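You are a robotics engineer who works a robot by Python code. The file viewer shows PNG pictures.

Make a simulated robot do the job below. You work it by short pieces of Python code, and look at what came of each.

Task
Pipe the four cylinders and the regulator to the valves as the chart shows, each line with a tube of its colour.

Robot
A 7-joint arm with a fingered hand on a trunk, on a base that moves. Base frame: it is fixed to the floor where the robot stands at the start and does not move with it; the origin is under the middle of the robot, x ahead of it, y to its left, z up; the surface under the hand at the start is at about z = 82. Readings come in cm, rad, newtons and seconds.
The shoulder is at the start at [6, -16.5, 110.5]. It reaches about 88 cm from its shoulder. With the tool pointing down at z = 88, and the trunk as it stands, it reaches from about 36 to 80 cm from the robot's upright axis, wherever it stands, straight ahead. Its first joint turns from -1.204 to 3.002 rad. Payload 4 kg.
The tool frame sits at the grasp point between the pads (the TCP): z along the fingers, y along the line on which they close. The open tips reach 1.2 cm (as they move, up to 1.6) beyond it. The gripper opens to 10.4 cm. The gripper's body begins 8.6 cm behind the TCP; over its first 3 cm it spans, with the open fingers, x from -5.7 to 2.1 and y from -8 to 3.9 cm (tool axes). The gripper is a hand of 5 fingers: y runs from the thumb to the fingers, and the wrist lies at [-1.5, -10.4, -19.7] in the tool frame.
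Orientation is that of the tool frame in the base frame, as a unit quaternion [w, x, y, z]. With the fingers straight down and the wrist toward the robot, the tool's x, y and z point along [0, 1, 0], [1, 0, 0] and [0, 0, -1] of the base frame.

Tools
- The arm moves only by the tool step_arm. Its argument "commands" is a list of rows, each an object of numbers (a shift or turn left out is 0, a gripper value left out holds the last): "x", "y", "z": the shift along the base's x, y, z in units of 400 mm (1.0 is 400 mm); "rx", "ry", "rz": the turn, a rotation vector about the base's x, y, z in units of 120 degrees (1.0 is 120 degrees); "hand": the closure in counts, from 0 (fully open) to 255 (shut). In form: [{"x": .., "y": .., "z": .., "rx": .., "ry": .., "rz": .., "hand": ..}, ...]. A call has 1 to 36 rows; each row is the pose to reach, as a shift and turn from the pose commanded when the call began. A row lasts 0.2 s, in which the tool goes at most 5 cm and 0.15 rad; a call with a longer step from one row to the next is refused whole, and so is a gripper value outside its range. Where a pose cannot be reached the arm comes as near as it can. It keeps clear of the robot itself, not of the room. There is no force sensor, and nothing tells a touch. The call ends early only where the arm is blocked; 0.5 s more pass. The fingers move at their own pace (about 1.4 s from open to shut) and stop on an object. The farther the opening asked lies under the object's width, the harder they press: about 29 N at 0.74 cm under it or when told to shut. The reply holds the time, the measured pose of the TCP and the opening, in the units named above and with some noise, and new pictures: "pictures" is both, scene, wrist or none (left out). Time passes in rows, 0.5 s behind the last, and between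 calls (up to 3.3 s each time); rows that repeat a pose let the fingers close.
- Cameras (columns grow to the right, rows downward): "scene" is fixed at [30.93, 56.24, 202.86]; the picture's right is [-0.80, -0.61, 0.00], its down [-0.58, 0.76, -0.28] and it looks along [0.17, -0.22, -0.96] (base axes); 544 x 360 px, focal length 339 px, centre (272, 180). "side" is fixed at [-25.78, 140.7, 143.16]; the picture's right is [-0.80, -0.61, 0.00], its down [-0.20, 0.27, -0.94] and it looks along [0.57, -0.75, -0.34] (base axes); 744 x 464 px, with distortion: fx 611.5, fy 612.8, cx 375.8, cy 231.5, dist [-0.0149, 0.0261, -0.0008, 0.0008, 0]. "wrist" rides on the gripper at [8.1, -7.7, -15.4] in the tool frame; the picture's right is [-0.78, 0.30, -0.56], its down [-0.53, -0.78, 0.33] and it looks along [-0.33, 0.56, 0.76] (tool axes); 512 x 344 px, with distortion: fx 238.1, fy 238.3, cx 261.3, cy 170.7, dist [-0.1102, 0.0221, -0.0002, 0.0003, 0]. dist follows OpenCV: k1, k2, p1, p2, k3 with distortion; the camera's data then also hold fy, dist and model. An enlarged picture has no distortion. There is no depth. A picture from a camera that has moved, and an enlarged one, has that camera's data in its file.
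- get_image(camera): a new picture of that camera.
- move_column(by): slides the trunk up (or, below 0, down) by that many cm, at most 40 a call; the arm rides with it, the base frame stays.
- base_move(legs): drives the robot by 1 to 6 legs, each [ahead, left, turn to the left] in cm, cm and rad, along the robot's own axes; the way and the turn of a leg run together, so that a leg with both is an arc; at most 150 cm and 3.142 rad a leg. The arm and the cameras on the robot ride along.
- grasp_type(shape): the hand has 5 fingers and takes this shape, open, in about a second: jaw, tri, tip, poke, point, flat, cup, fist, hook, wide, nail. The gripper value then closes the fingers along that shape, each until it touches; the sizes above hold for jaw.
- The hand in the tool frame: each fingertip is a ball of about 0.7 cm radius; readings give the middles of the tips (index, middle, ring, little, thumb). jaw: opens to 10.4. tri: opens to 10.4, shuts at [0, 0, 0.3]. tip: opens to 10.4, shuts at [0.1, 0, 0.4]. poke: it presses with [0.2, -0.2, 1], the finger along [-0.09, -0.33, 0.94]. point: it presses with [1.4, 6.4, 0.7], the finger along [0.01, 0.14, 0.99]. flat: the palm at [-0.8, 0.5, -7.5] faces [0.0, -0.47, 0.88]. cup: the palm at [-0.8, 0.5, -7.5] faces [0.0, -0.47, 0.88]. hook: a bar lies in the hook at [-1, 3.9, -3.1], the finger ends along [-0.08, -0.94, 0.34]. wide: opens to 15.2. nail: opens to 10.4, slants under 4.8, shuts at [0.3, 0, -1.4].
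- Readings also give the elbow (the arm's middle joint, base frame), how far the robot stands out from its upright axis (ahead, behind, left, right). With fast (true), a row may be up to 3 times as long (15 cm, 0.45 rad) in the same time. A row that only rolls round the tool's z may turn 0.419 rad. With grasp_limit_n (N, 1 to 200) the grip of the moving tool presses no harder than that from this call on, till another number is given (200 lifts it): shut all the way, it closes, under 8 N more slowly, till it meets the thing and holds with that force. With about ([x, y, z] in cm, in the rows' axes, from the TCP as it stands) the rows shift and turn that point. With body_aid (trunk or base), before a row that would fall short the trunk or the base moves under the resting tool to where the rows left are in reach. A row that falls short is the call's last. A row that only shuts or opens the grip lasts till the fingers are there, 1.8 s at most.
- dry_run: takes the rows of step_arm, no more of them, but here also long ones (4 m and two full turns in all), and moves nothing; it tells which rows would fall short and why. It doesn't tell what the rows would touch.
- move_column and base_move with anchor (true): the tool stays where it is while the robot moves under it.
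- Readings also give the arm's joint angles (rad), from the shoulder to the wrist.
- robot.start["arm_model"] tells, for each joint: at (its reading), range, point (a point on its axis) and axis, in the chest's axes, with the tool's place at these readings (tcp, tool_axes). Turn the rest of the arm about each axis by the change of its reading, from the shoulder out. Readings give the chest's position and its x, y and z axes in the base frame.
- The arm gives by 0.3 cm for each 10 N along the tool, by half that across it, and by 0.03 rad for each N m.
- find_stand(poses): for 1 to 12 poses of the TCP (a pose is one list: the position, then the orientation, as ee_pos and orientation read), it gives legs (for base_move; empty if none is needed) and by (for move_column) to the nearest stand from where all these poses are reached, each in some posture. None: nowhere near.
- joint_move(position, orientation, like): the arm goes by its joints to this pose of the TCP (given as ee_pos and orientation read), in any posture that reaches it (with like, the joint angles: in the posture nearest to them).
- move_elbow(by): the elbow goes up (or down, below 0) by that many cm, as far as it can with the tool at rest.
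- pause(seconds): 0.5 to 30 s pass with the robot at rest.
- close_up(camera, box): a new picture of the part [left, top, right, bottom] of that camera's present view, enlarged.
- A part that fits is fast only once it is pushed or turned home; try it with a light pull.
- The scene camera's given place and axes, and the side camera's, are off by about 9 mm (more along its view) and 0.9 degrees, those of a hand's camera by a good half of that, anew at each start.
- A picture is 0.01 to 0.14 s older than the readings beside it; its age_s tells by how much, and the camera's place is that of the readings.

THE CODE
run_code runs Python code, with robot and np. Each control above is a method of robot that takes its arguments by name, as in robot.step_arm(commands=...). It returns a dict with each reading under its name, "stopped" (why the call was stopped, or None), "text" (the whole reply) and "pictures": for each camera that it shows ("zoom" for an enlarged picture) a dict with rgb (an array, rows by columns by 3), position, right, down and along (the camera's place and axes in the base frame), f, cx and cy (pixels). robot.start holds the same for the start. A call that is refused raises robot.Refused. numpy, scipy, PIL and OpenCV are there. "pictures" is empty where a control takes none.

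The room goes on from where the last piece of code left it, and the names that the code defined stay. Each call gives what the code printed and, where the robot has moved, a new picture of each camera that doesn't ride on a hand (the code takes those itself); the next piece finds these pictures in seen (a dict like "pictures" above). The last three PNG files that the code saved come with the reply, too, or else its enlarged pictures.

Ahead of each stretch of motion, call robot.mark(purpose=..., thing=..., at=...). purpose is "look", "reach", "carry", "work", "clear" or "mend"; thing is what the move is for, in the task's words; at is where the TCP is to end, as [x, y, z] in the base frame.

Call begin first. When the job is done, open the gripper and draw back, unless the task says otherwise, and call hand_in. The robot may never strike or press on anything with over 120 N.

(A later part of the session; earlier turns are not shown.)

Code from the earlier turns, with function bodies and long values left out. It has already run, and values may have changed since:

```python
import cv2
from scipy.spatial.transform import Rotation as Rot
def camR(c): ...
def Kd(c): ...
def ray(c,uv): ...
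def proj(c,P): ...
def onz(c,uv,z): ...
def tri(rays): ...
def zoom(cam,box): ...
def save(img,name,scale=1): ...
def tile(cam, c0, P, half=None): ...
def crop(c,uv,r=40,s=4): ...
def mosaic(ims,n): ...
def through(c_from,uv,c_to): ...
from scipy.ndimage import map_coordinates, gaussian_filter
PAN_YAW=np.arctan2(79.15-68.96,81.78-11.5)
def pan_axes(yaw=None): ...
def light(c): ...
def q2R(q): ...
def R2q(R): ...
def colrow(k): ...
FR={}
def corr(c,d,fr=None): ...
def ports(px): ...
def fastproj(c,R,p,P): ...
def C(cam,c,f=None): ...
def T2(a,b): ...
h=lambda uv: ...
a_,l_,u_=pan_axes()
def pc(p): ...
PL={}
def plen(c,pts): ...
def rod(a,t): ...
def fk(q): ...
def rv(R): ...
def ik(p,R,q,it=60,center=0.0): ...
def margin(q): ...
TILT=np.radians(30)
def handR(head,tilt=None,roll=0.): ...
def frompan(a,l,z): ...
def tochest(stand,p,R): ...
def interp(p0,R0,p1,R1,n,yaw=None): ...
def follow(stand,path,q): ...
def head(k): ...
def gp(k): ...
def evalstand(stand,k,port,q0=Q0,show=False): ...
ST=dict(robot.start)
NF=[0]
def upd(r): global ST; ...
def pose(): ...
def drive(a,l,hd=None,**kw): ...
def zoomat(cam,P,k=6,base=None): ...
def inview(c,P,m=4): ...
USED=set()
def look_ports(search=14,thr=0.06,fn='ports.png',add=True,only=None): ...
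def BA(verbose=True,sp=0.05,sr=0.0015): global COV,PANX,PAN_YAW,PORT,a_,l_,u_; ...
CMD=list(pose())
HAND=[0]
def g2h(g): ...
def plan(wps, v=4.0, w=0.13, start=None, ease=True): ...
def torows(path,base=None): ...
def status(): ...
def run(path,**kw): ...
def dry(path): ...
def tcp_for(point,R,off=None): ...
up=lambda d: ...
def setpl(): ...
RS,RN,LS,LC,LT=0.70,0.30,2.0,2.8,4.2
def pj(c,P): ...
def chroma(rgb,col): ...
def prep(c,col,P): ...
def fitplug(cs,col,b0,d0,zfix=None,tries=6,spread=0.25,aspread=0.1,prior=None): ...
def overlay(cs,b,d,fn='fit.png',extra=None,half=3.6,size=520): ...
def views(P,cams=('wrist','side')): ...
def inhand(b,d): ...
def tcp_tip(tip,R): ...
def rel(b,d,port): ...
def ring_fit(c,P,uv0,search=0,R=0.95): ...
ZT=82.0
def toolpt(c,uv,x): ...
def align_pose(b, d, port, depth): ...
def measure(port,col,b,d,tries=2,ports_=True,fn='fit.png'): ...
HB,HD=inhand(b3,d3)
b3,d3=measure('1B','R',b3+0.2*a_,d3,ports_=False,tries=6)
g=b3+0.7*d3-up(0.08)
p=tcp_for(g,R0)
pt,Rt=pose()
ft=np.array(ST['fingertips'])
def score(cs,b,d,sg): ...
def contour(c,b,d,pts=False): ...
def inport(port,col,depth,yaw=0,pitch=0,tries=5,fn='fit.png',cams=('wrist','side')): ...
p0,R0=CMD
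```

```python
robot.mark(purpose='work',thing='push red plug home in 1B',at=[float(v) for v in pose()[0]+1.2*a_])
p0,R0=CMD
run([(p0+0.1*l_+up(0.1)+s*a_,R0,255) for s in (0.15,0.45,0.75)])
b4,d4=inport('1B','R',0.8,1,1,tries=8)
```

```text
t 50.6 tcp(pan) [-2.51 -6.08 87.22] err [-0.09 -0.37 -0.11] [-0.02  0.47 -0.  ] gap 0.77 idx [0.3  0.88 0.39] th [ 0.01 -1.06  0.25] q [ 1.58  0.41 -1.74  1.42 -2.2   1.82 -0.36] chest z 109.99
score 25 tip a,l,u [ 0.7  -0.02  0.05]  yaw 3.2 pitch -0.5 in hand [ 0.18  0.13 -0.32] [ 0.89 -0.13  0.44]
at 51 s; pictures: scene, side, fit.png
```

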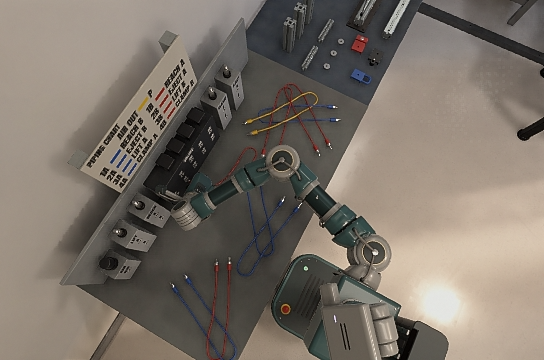

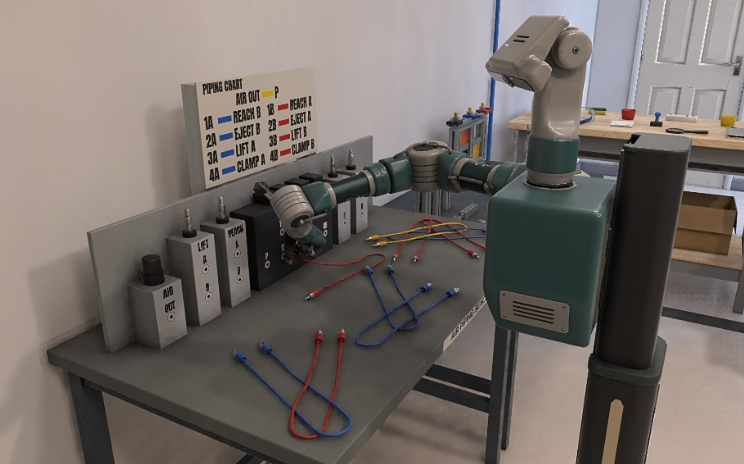

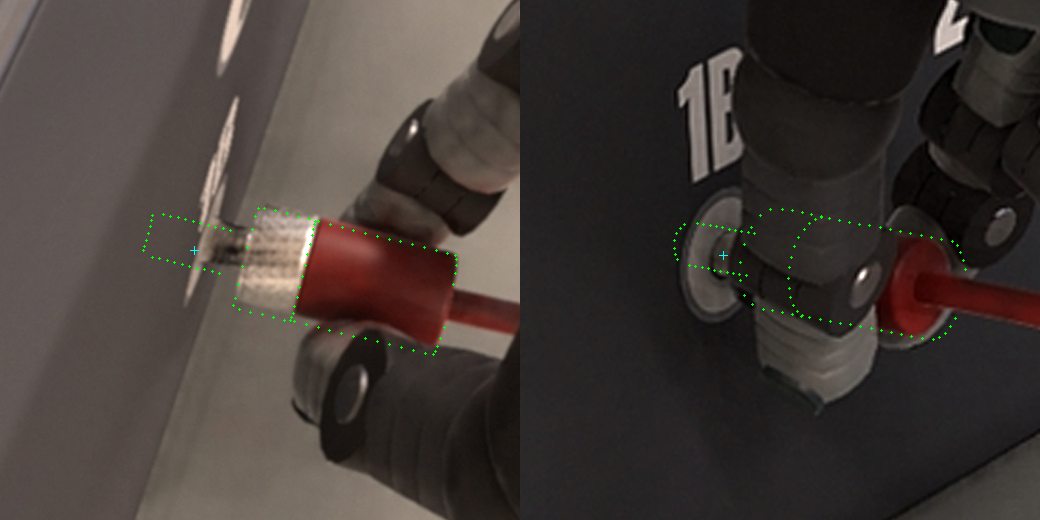

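```python
p0,R0=CMD
run([(p0+s*a_,R0,255) for s in (0.3,0.6,0.85)])
def shot(port,fn='fit.png',back=1.5):
    vs=views(PORT[port]-back*a_); ims=[]
    for c in vs:
        c=dict(c); c['_R']=camR(c); ppc=c['f']/((PORT[port]-c['position'])@c['_R'][2]); cen=pj(c,PORT[port]-back*a_)[0]; s=520/(6*ppc)
        M=np.array([[s,0,260-s*cen[0]],[0,s,260-s*cen[1]]]); im=cv2.warpAffine(np.asarray(c['rgb']).astype(np.uint8),M,(520,520),flags=cv2.INTER_CUBIC)
        ims.append(np.clip(im*1.5,0,255).astype(np.uint8))
    save(np.hstack(ims),fn)
shot('1B')
```

```text
t 51.7 tcp(pan) [-1.76 -6.02 87.03] err [-0.2  -0.33 -0.3 ] [-0.14  0.72 -0.03] gap 0.86 idx [0.3  0.88 0.39] th [-0.04 -0.83  0.08] q [ 1.57  0.39 -1.75  1.38 -2.2   1.8  -0.38] chest z 109.99
at 52 s; pictures: scene, side, fit.png
```

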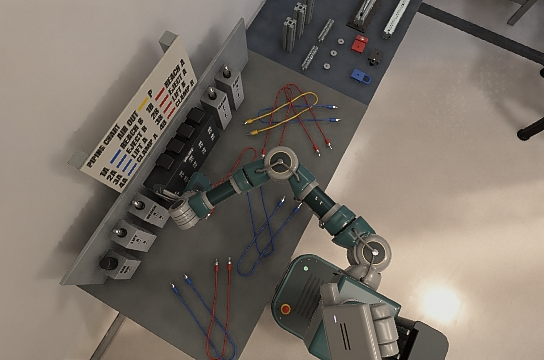

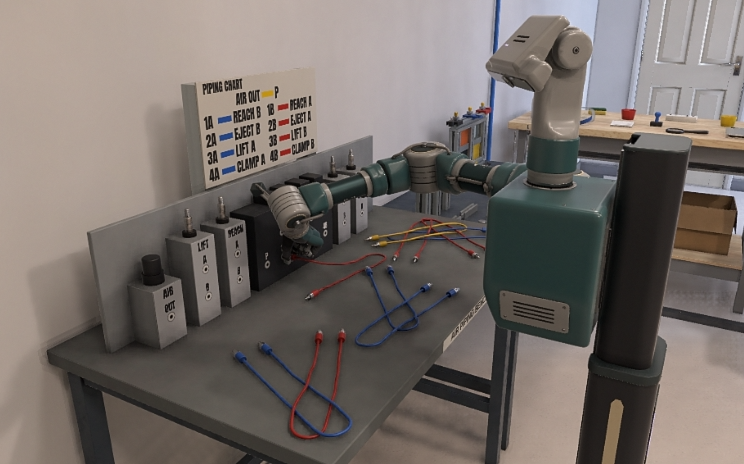

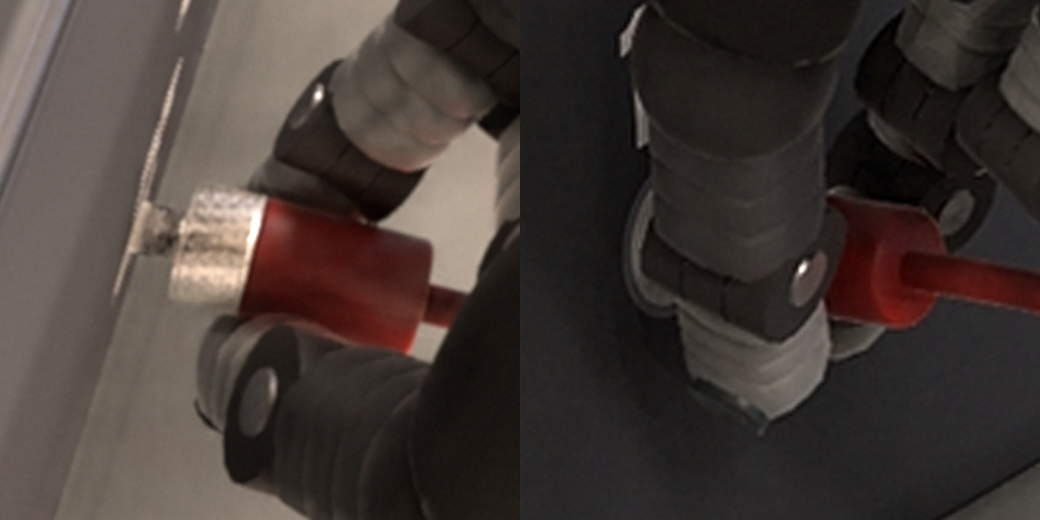

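```python
p0,R0=CMD; hh=g2h(2.2)
run([(p0-0.2*a_,R0,hh)]*2)
CMD[:]=pose(); p0,R0=CMD; PINCH=np.array([0.0,-0.05,0.37])
p=tcp_for(PORT['1B']-4.45*a_-up(0.25),R0)
run(plan([(p,R0)],v=1.5))
b4,d4=inport('1B','R',0.85,1,4,tries=6)
pt,Rt=pose(); ft=np.array(ST['fingertips']); print([pc(pt+Rt@ft[i]) for i in (0,4)], pc(b4))
```

```text
t 53.3 tcp(pan) [-1.65 -5.89 87.29] err [ 0.08 -0.15 -0.04] [-0.03  0.25  0.11] gap 2.35 idx [0.   1.83 0.44] th [-0.13 -1.8   0.27] q [ 1.58  0.4  -1.74  1.39 -2.2   1.8  -0.38] chest z 109.91
t 54.9 tcp(pan) [-4.72 -5.96 87.55] err [-0.12  0.07 -0.04] [0.11 0.   0.03] gap 2.35 idx [0.   1.83 0.44] th [-0.13 -1.8   0.27] q [ 1.58  0.45 -1.74  1.53 -2.19  1.86 -0.3 ] chest z 109.91
score 57 tip a,l,u [ 0.84 -0.03 -0.  ]  yaw 1.5 pitch -0.1 in hand [ 2.12 -0.    1.07] [ 0.89 -0.1   0.44]
[array([-4.66, -7.79, 87.15]), array([-4.6 , -4.16, 87.25])] [-3.36 -6.15 87.52]
at 55 s; pictures: scene, side, fit.png
```

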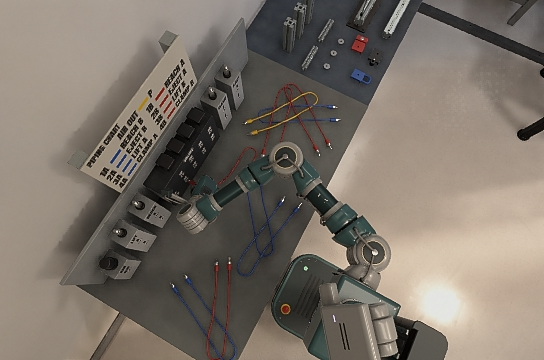

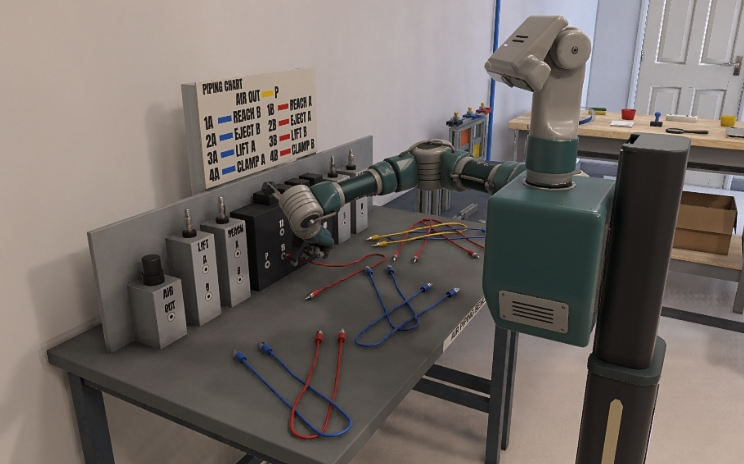

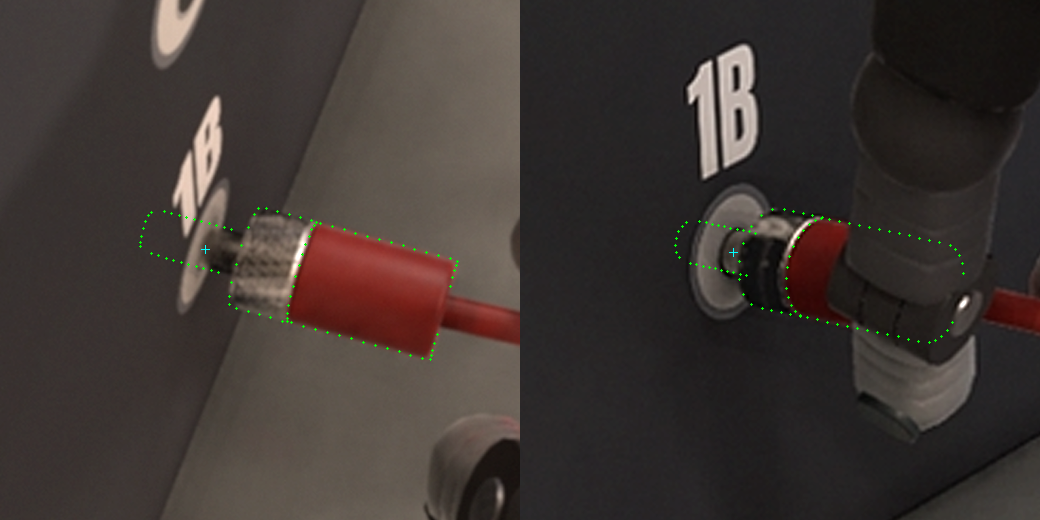

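```python
p0,R0=CMD; hh=g2h(0.35); p1=p0-0.1*l_+up(0.28)+0.25*a_
run([(p1,R0,HAND[0]),(p1,R0,hh),(p1,R0,hh),(p1,R0,hh)],grasp_limit_n=20)
pt,Rt=pose(); ft=np.array(ST['fingertips']); print([pc(pt+Rt@ft[i]) for i in (0,4)]); shot('1B','a.png',2.5)
run([(p1+s*a_,R0,hh) for s in (0.35,0.7,1.0,1.25)])
pt,Rt=pose(); ft=np.array(ST['fingertips']); print([pc(pt+Rt@ft[i]) for i in (0,4)]); shot('1B','b.png',2.0)
```

```text
t 57.0 tcp(pan) [-4.41 -6.09 87.76] err [-0.05  0.04 -0.11] [0.11 0.   0.03] gap 0.31 idx [0.02 0.68 0.4 ] th [ 0.02 -1.02  0.3 ] q [ 1.63  0.45 -1.8   1.53 -2.14  1.83 -0.29] chest z 109.92
[array([-4.27, -6.78, 87.41]), array([-4.19, -5.09, 87.5 ])]
t 58.2 tcp(pan) [-3.71 -5.9  87.9 ] err [-0.62  0.15  0.03] [-0.01  0.33  0.  ] gap 0.15 idx [0.09 0.97 0.51] th [-0.23 -0.92  0.31] q [ 1.63  0.42 -1.8   1.47 -2.13  1.81 -0.32] chest z 109.92
[array([-3.47, -6.89, 87.48]), array([-3.71, -4.98, 87.52])]
at 58 s; pictures: scene, side, a.png, b.png
```

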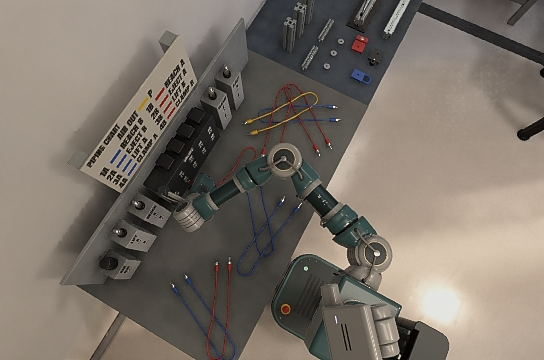

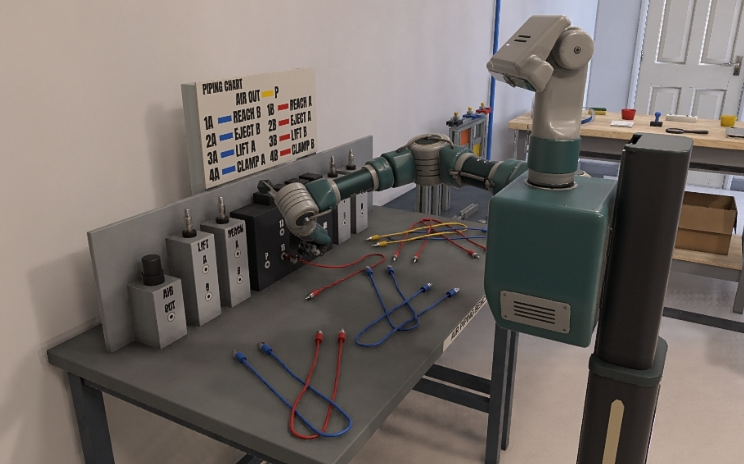

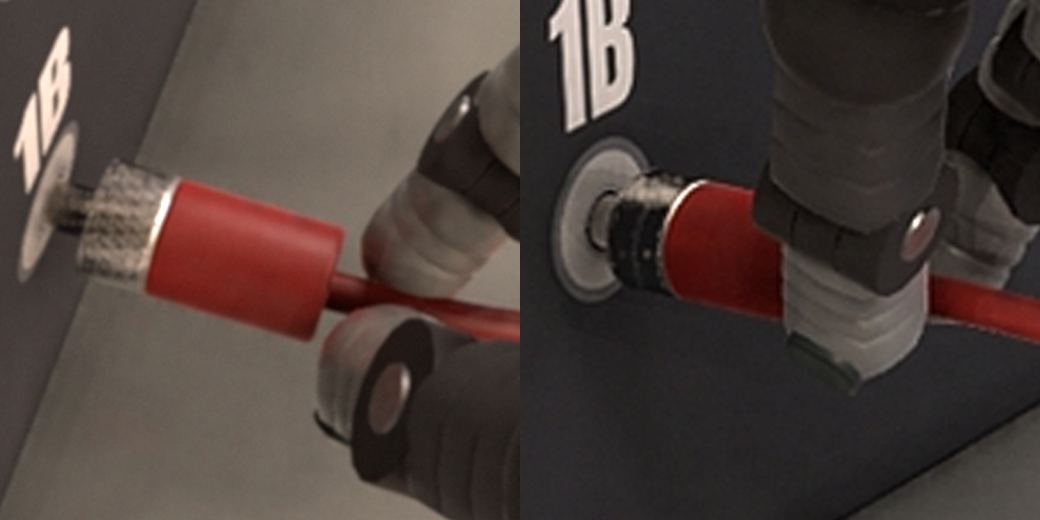

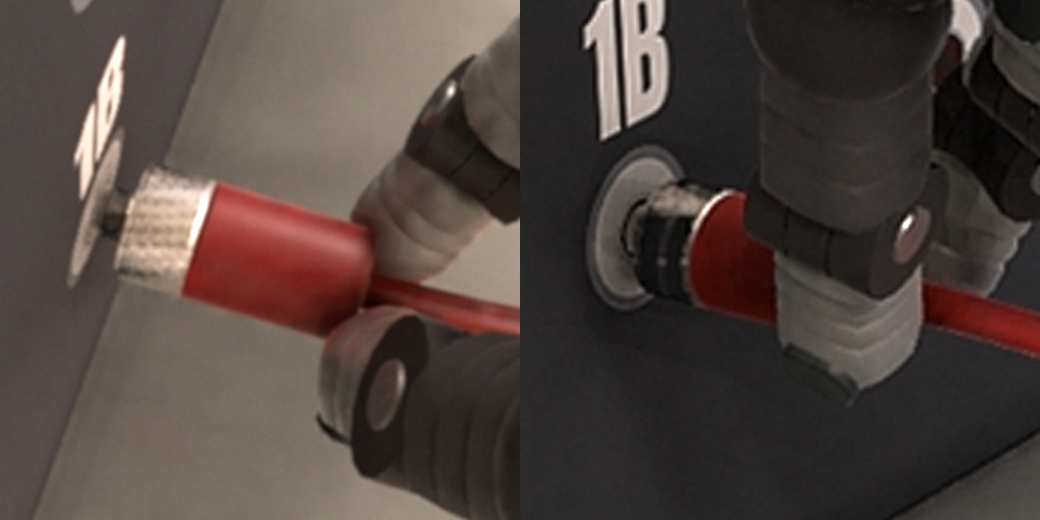

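```python
p0,R0=CMD
run([(p0-0.1*l_+s*a_-up(0.08),R0,255) for s in (0.0,0.2,0.4)],grasp_limit_n=25)
pt,Rt=pose(); ft=np.array(ST['fingertips']); print([pc(pt+Rt@ft[i]) for i in (0,4)]); shot('1B','b.png',2.0)
```

```text
t 59.3 tcp(pan) [-3.28 -6.11 87.69] err [-0.58  0.05 -0.1 ] [-0.01  0.33  0.  ] gap 0.09 idx [0.09 0.84 0.47] th [-0.21 -0.71  0.23] q [ 1.62  0.42 -1.8   1.45 -2.14  1.8  -0.33] chest z 109.92
[array([-3.06, -6.96, 87.31]), array([-3.32, -5.39, 87.39])]
at 59 s; pictures: scene, side, b.png
```

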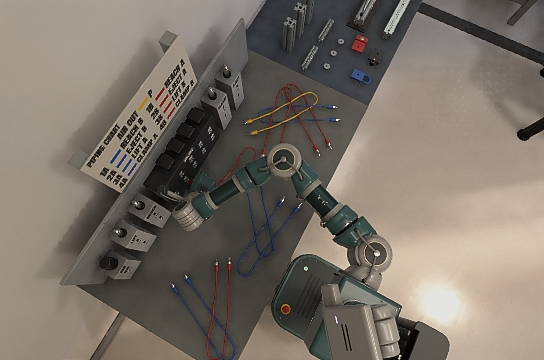

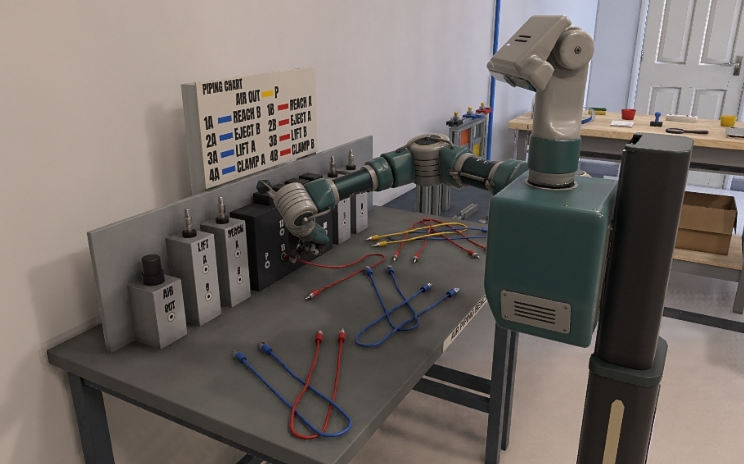

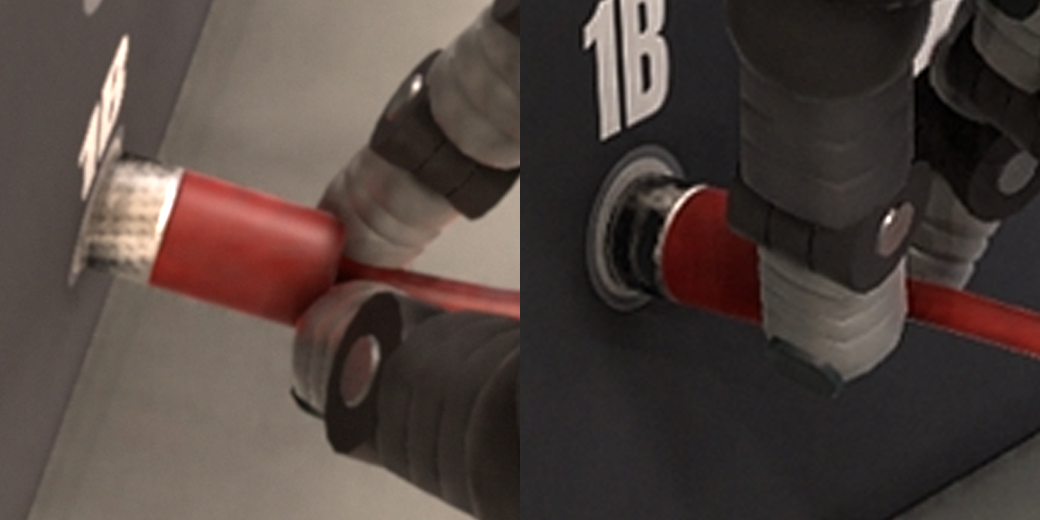

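```python
p0,R0=CMD
robot.mark(purpose='work',thing='light pull on red tube at 1B',at=[float(v) for v in pose()[0]-0.6*a_])
run([(p0-s*a_+up(0.05),R0,255) for s in (0.55,0.95,1.25)],grasp_limit_n=6)
pt,Rt=pose(); ft=np.array(ST['fingertips']); print([pc(pt+Rt@ft[i]) for i in (0,4)]); shot('1B','b.png',2.0)
zt2=zoom('scene',[185,135,305,235]); save(zt2['rgb'],'a.png',2)
zs2=zoom('side',[280,225,440,325]); save(zs2['rgb'],'c.png',1.4)
```

```text
t 60.4 tcp(pan) [-3.6 -6.1 87.8] err [ 0.34  0.19 -0.04] [ 0.01 -0.36  0.  ] gap 0.03 idx [0.08 0.65 0.51] th [-0.03 -0.77  0.34] q [ 1.63  0.44 -1.8   1.5  -2.14  1.81 -0.29] chest z 109.93
[array([-3.35, -6.77, 87.38]), array([-3.43, -5.34, 87.48])]
at 60 s; pictures: scene, side, b.png, a.png, c.png
```

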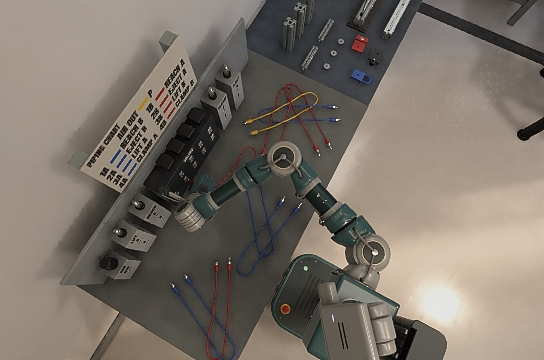

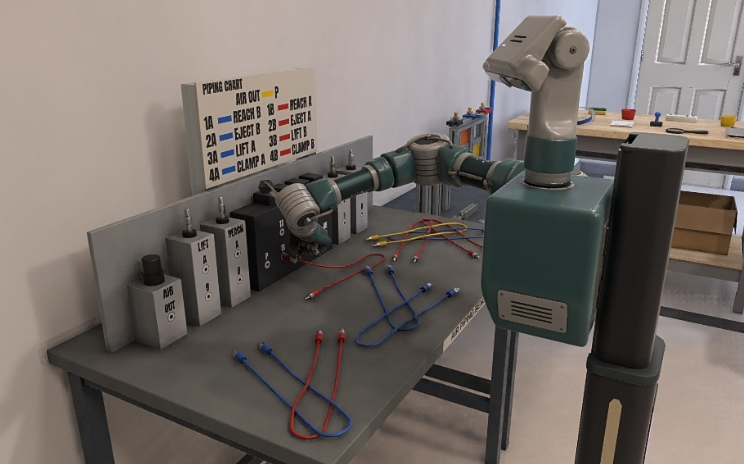

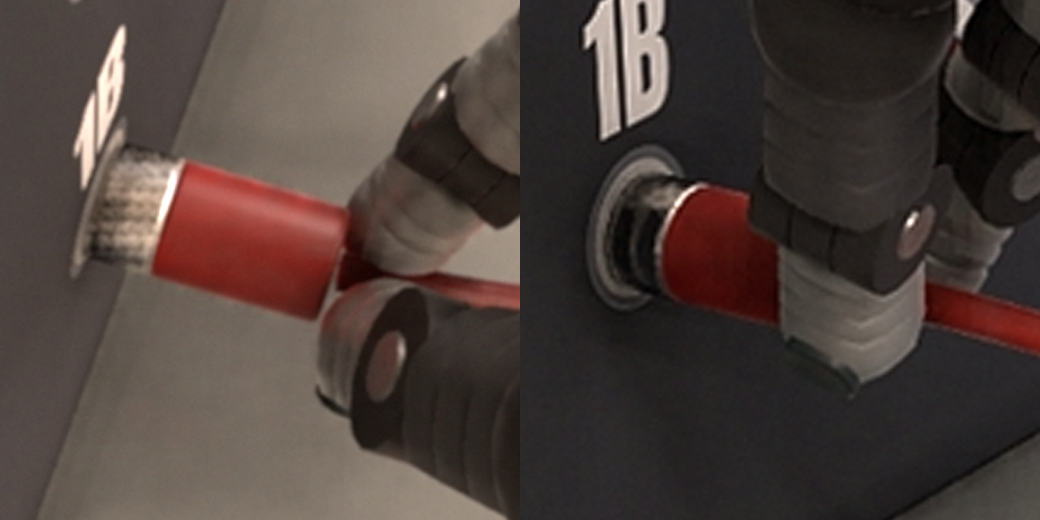

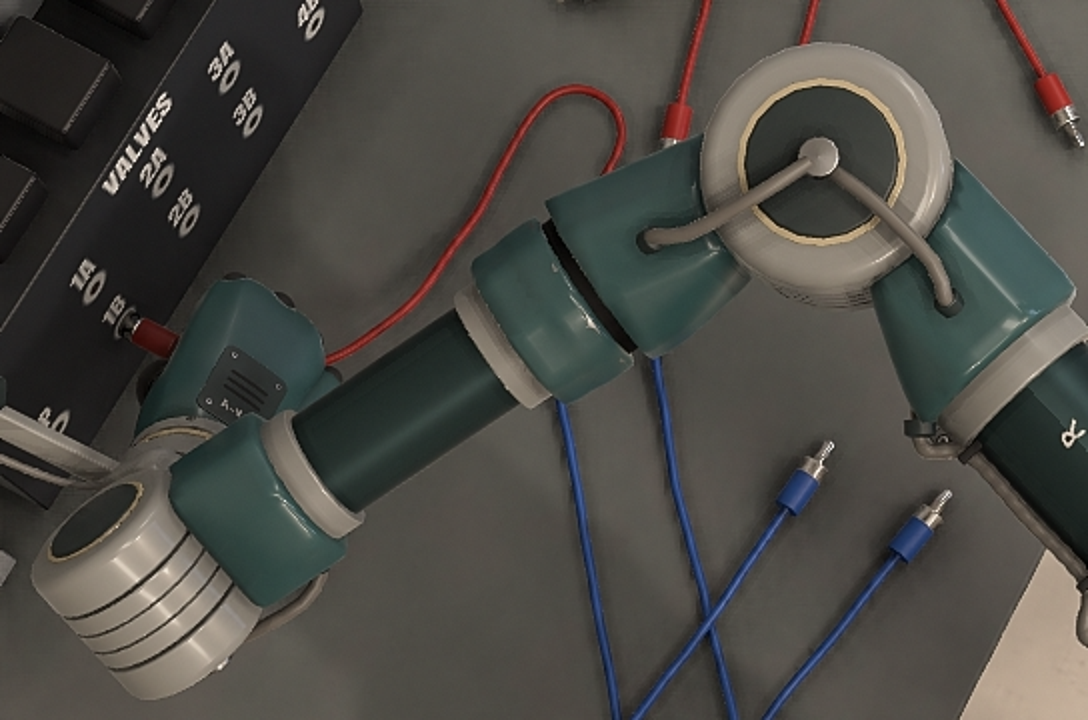

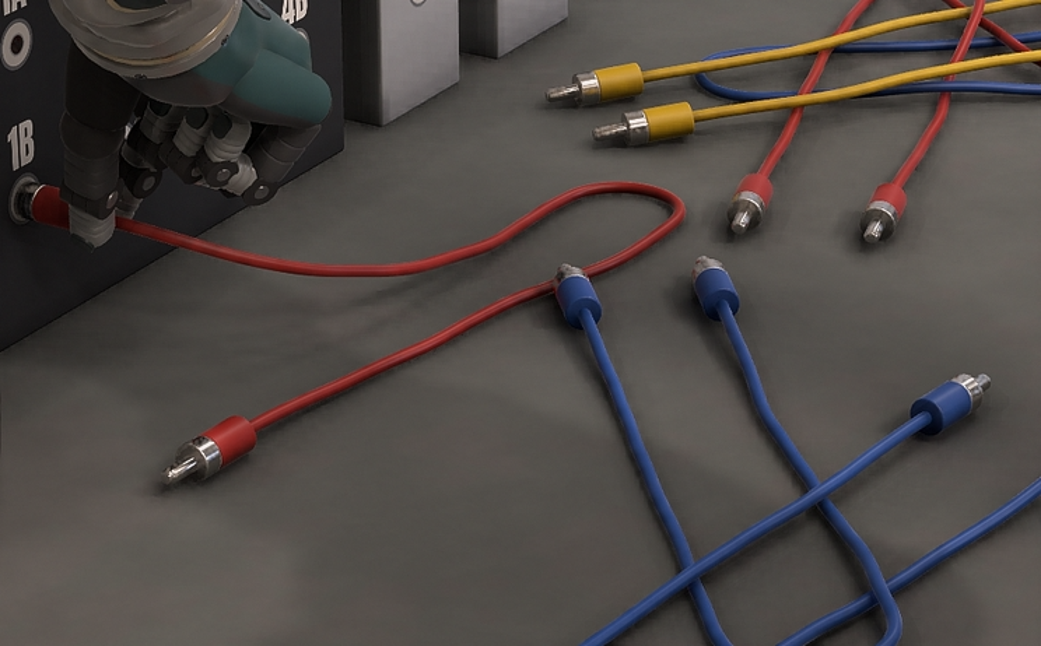

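```python
USED.add('1B')
def locate(key,col,cams=('side','scene'),tries=3,spread=0.25,aspread=0.1,fn='fit.png',zfix=1):
    t,b=PL[key]; d=(t-b)/np.linalg.norm(t-b)
    if zfix: b=np.r_[b[:2],ZT+0.7]; d[2]=0
    b,d,s_,cs=fitplug(views(b+2*d,cams),col,b,d,zfix=zfix,tries=tries,spread=spread,aspread=aspread); overlay(cs,b,d,fn,half=5)
    PL[key]=(b+LT*d,b); print(key,'score %.0f'%s_,'back',pc(b),'head %.1f pitch %.1f'%(np.degrees(head(key)),np.degrees(np.arcsin(d[2])))); return b,d
GRIP=0.8
def gp(k): d=PL[k][0]-PL[k][1]; return PL[k][1]+d/np.linalg.norm(d)*GRIP
PINCH=np.array([0.05,-0.12,0.35])
def mark(purpose,thing,at): robot.mark(purpose=purpose,thing=thing,at=[round(float(v),1) for v in at])
def let_go(port):
    p0,R0=CMD; hh=g2h(2.9); mark('clear','tube at '+port,p0+up(3)-1.5*a_)
    return [(p0+0.2*a_,R0,hh),(p0+0.2*a_,R0,hh)]
setpl(); locate('B2b','B',cams=('side',),tries=2)
Rg=handR(head('B2b')); p=tcp_for(gp('B2b'),Rg); hh=g2h(2.9)
pa=let_go('1B'); HAND[0]=hh
pa+=plan([(pa[-1][0]+up(3.5)-2*a_,CMD[1]),(p+up(6)+[0,2,0],handR(head('B2b')+0.12)),(p+up(2.2),Rg)],start=pa[-1][:2])
dry(pa)
mark('reach','blue tube, first end (for 1A)',p)
run(pa)
locate('B2b','B',cams=('wrist','side'),tries=2)
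save(robot.get_image(camera='wrist')['pictures']['wrist']['rgb'],'w.png',2)
```

```text
B2b score 41 back [-21.73 -19.56  82.7 ] head -44.0 pitch 0.0
11 rows: every row is in reach
fingertips at the last pose, as now bent (base frame): [[54.2, 29.3, 84.8], [52.0, 32.7, 89.8], [50.8, 34.1, 89.6], [50.0, 35.1, 89.4], [55.0, 30.5, 84.9]]
t 63.0 tcp(pan) [-21.3  -19.94  85.26] err [0.15 0.18 0.08] [-0.02  0.26 -0.01] gap 3.2 idx [-0.04  2.13  0.39] th [-0.01 -2.28  0.26] q [ 1.86  0.67 -2.21  1.84 -1.58  1.88  0.61] chest z 109.93
B2b score 65 back [-21.75 -19.58  82.7 ] head -43.8 pitch 0.0
at 63 s; pictures: scene, side, fit.png, w.png
```

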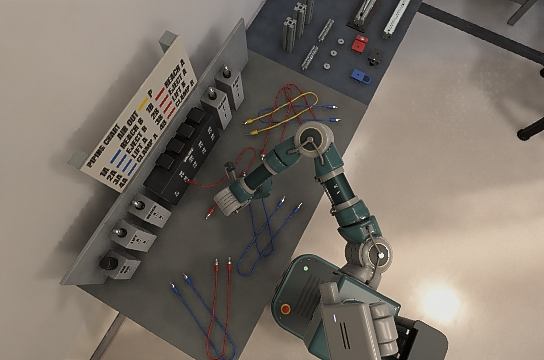

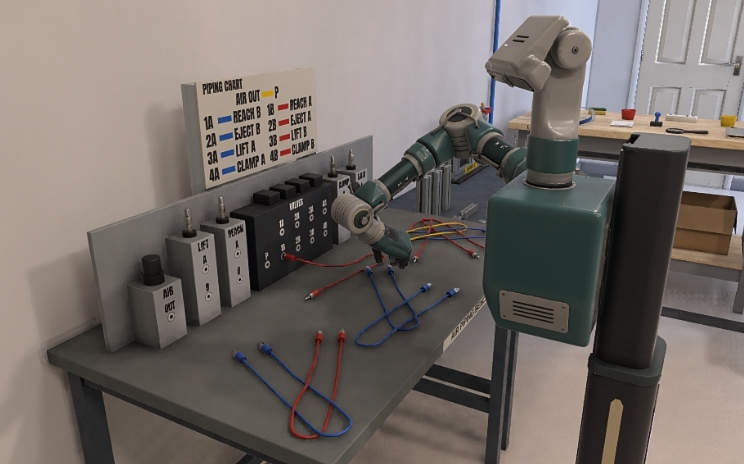

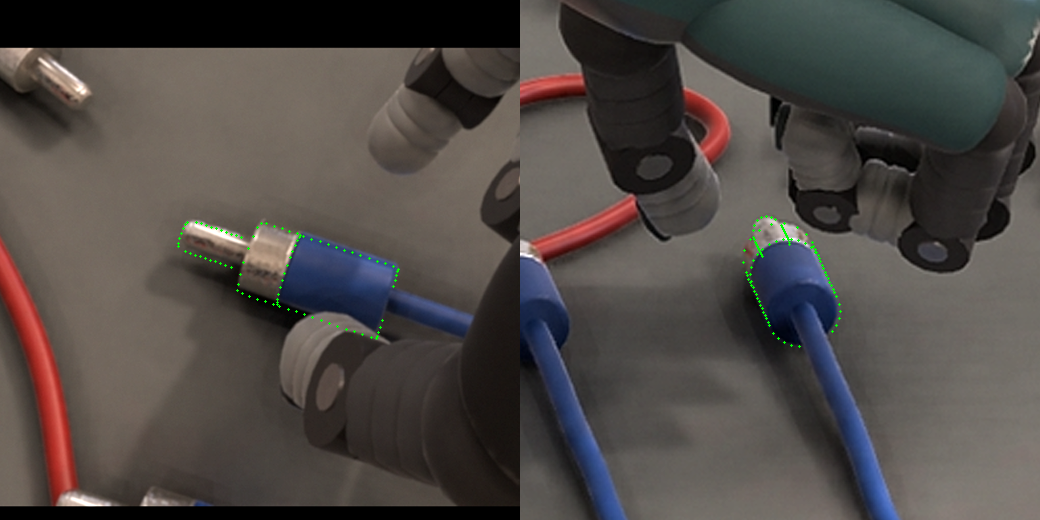

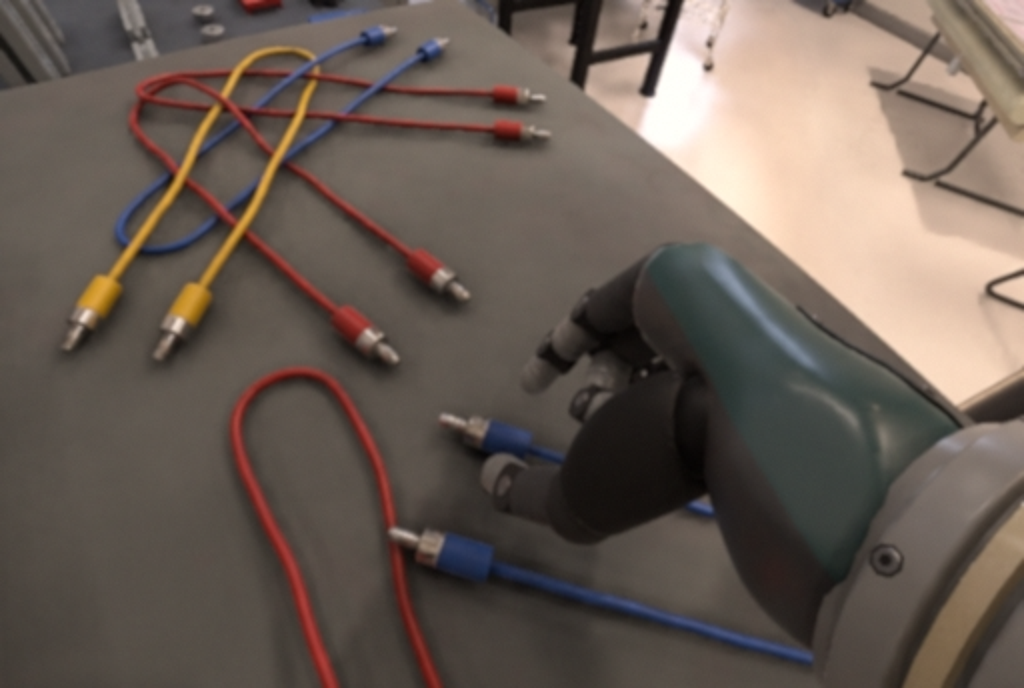

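```python
def tips():
    pt,Rt=pose(); ft=np.array(ST['fingertips']); P=[pt+Rt@ft[i] for i in (0,4)]
    print('tips',pc(P[0]),pc(P[1]),'dist %.2f'%np.linalg.norm(P[0]-P[1])); return P
def grasp(key,zp=0.70,lim=6,lift=(0.6,1.4,2.2,3.0),hd=None):
    CMD[:]=pose(); Rg=handR(head(key) if hd is None else hd); g=gp(key); g[2]=g[2]-0.7+zp; p=tcp_for(g,Rg)
    pa=plan([(p+up(0.9),Rg),(p,Rg)],v=1.3)+[(p,Rg,255)]*5
    return pa,p,Rg
pa,p,Rg=grasp('B2b')
run(pa,grasp_limit_n=6); tips()
run([(p+up(z),Rg,255) for z in (0.6,1.4,2.2,3.0)]); tips()
def held(col,cams=('wrist','side'),tries=3,fn='fit.png'):
    global HB,HD
    pt,Rt=pose(); d=Rt@np.array([np.cos(TILT),0,np.sin(TILT)]); b=pt+Rt@np.array([-0.1,-0.1,0.45])-GRIP*d
    b,d,s_,cs=fitplug(views(b+2*d,cams),col,b,d,tries=tries,spread=0.15); overlay(cs,b,d,fn,half=4.5)
    HB,HD=inhand(b,d); print('score %.0f in hand'%s_,HB+GRIP*HD,HD); return b,d
held('B')
```

```text
t 65.4 tcp(pan) [-21.54 -20.11  83.11] err [-0.05 -0.    0.13] [ 0.08 -0.17 -0.27] gap 1.71 idx [0.12 1.19 0.31] th [ 0.19 -1.31  0.23] q [ 1.82  0.67 -2.22  1.83 -1.62  1.84  0.63] chest z 109.97
tips [-22.32 -21.04  82.9 ] [-20.33 -19.53  83.01] dist 2.50
t 66.7 tcp(pan) [-21.7  -20.24  85.94] err [-0.19 -0.16 -0.04] [ 0.05 -0.16 -0.17] gap 1.09 idx [0.01 1.22 0.35] th [ 0.08 -1.33  0.3 ] q [ 1.89  0.68 -2.22  1.86 -1.58  1.88  0.61] chest z 109.95
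tips [-22.55 -21.14  85.64] [-20.51 -19.6   85.72] dist 2.55
score 46 in hand [ 0.07 -0.06  0.74] [ 0.91 -0.06  0.4 ]
at 67 s; pictures: scene, side, fit.png
```

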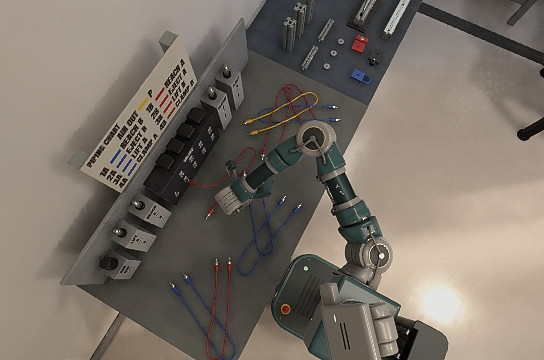

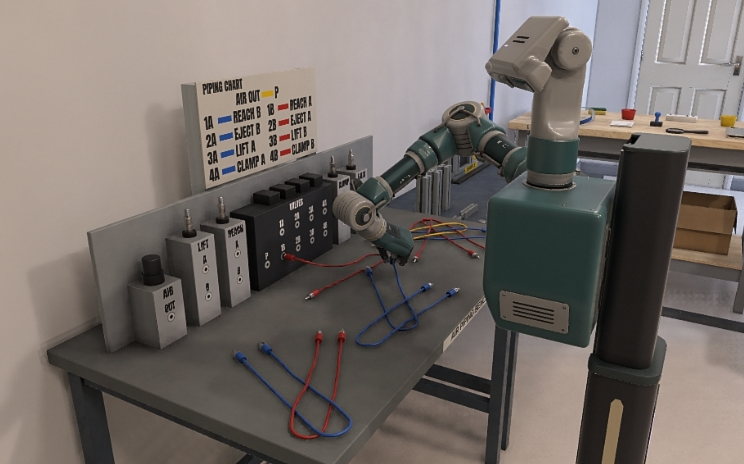

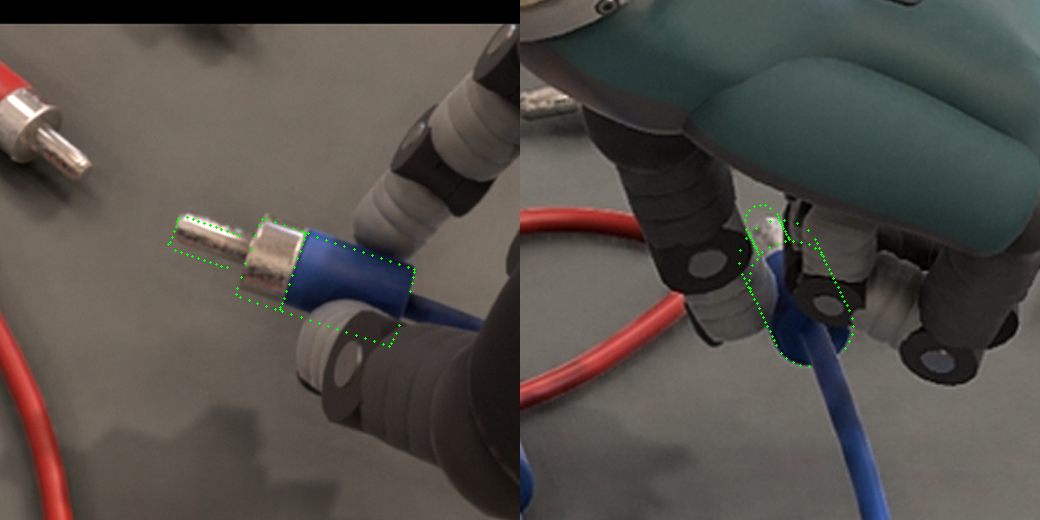

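```python
def carry(port,via=(),standoff=1.2,v=3.2,roll=0.):
    Ri=handR(PAN_YAW,TILT-np.radians(3),roll); pi=tcp_tip(PORT[port]-standoff*a_,Ri)
    mark('carry','tube to port '+port,pi+(standoff+0.8)*a_)
    pa=plan(list(via)+[(pi-1.5*a_,Ri),(pi,Ri)],v=v); return pa
HD=np.array([0.89,-0.03,0.45]); HD/=np.linalg.norm(HD); HB=np.array([0.0,-0.1,0.6])-GRIP*HD
pa=carry('1A',via=[(frompan(-16,-14,91),handR(np.radians(-20)))]); dry(pa); run(pa); tips()
pt,Rt=pose(); b3,d3=measure('1A','B',pt+Rt@HB,Rt@HD,tries=4); print(FR.get(NF[0]))
```

```text
9 rows: every row is in reach
fingertips at the last pose, as now bent (base frame): [[69.2, 44.8, 93.7], [65.4, 45.8, 98.4], [63.7, 45.8, 98.3], [62.4, 45.8, 98.3], [68.8, 47.3, 93.8]]
t 69.0 tcp(pan) [-5.17 -6.18 93.91] err [-0.3  -0.02 -0.13] [ 0.37  0.13 -0.04] gap 1.08 idx [0.1  1.08 0.38] th [ 0.16 -1.24  0.33] q [ 1.98  0.41 -2.11  1.62 -1.86  1.63 -0.26] chest z 109.99
tips [-4.91 -7.26 93.61] [-4.88 -4.94 93.7 ] dist 2.32
ports seen: 1A(-1.7,-1.8)
BA cost 19.5 n 80 panel [72.86 52.91] 8.27 87.51 +- [0.04 0.04 0.   0.08]
score 59 tip a,l,u [-1.52 -0.19  0.46]  yaw -3.4 pitch 10.3 in hand [ 0.23 -0.15  0.7 ] [0.96 0.06 0.28]
[-0.03  0.01 -0.01  0.    0.   -0.  ]
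at 69 s; pictures: scene, side, fit.png
```

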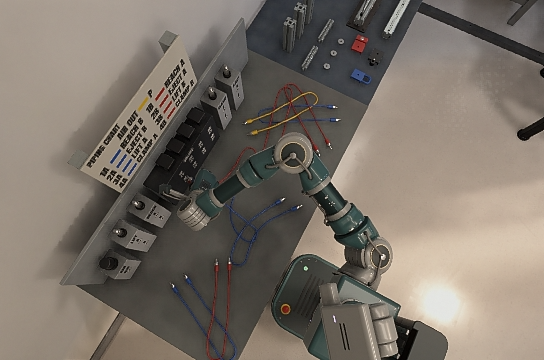

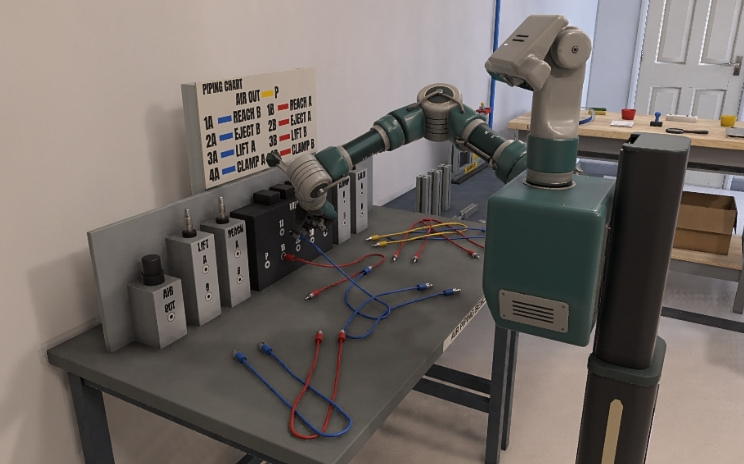

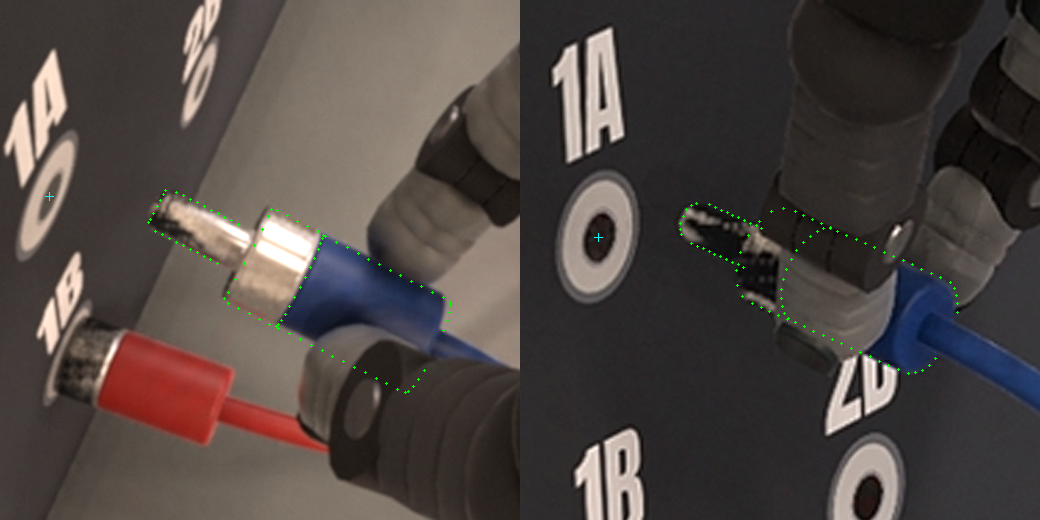

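```python
def tp():
    # tool pose, corrected by the port fit of this frame
    pt,Rt=pose(); fr=FR.get(NF[0])
    if fr is None: return pt,Rt
    pc_=pt+Rt@np.array([8.1,-7.7,-15.4]); Rf=Rot.from_rotvec(fr[3:]).as_matrix()
    return pc_+fr[:3]+Rf@(pt-pc_),Rf@Rt
def inhand(b,d):
    pt,Rt=tp(); return Rt.T@(b-pt),Rt.T@d
def align_pose(b,d,port,depth,frac=1.):
    ax=np.cross(d,a_); dR=Rot.from_rotvec(frac*ax/np.linalg.norm(ax)*np.arcsin(np.linalg.norm(ax))).as_matrix()
    tip=b+LT*d; pt,Rt=tp()
    return CMD[0]+(PORT[port]+depth*a_+dR@(pt-tip))-pt, dR@CMD[1]
def measure(port,col,b,d,tries=2,ports_=True,fn='fit.png',thr=0.16):
    global HB,HD
    if ports_:
        look_ports(thr=thr,fn=None); BA(False)
    b,d,s_,cs=fitplug(views(b+3*d),col,b,d,tries=tries,spread=0.15,aspread=0.06); overlay(cs,b,d,fn,extra=[PORT[port]])
    HB,HD=inhand(b,d)
    print('score %.0f'%s_,rel(b,d,port),'in hand',HB+GRIP*HD,HD); return b,d
HB,HD=inhand(b3,d3)
p,R=align_pose(b3,d3,'1A',-0.35)
run(plan([(p,R)],v=0.8,w=0.1)); tips()
pt,Rt=pose(); b3,d3=measure('1A','B',pt+Rt@HB,Rt@HD,ports_=False)
```

```text
t 70.0 tcp(pan) [-3.83 -6.19 94.16] err [-0.17 -0.   -0.09] [ 0.36 -0.07 -0.32] gap 1.14 idx [0.1  1.08 0.38] th [ 0.16 -1.24  0.33] q [ 1.96  0.38 -2.09  1.46 -1.75  1.64 -0.53] chest z 109.99
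tips [-3.57 -7.25 93.81] [-3.65 -4.94 93.9 ] dist 2.32
score 47 tip a,l,u [-0.4  -0.08  0.29]  yaw 0.7 pitch 5.6 in hand [-0.15 -0.05  0.68] [0.98 0.04 0.19]
at 70 s; pictures: scene, side, fit.png
```

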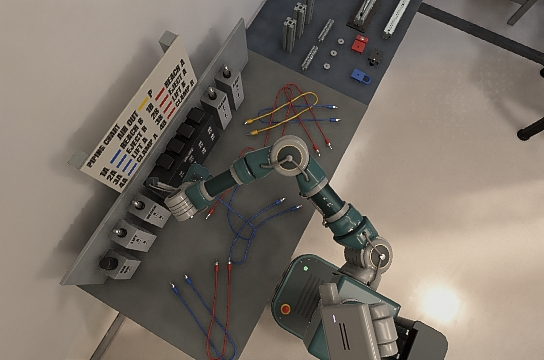

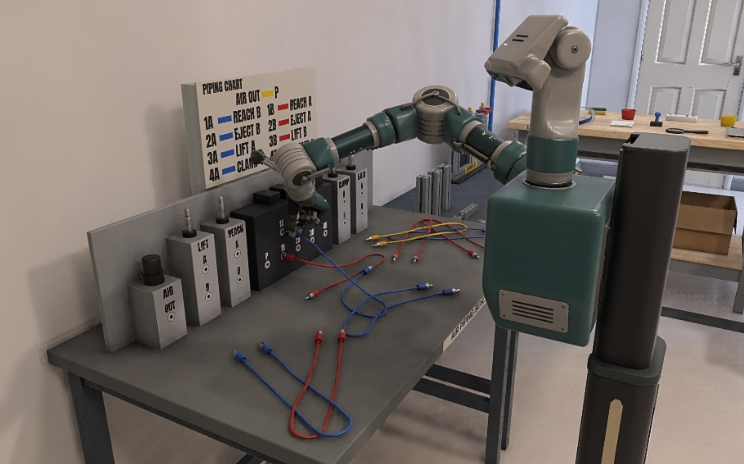

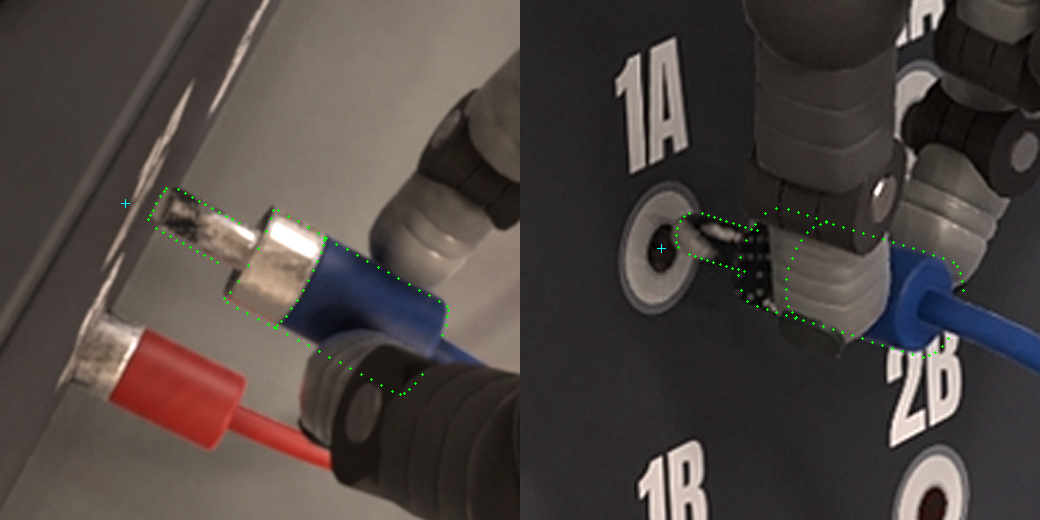

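```python
p0,R0=CMD; c=0.07*l_-up(0.29)
run([(p0+c+0.1*a_,R0,255),(p0+c+0.35*a_,R0,255),(p0+c+0.65*a_,R0,255)]); tips()
b4,d4=inport('1A','B',0.3,0,5,tries=4)
```

```text
t 71.1 tcp(pan) [-3.34 -6.19 93.89] err [-0.31 -0.09 -0.07] [ 0.36 -0.08 -0.3 ] gap 0.97 idx [0.16 0.87 0.27] th [ 0.12 -0.91  0.17] q [ 1.95  0.37 -2.09  1.43 -1.76  1.63 -0.54] chest z 109.99
tips [-3.06 -7.05 93.67] [-3.22 -5.27 93.77] dist 1.78
score 7 tip a,l,u [ 0.24 -0.    0.04]  yaw -2.9 pitch 6.3 in hand [ 0.2  -0.32  0.78] [0.98 0.1  0.18]
at 71 s; pictures: scene, side, fit.png
```

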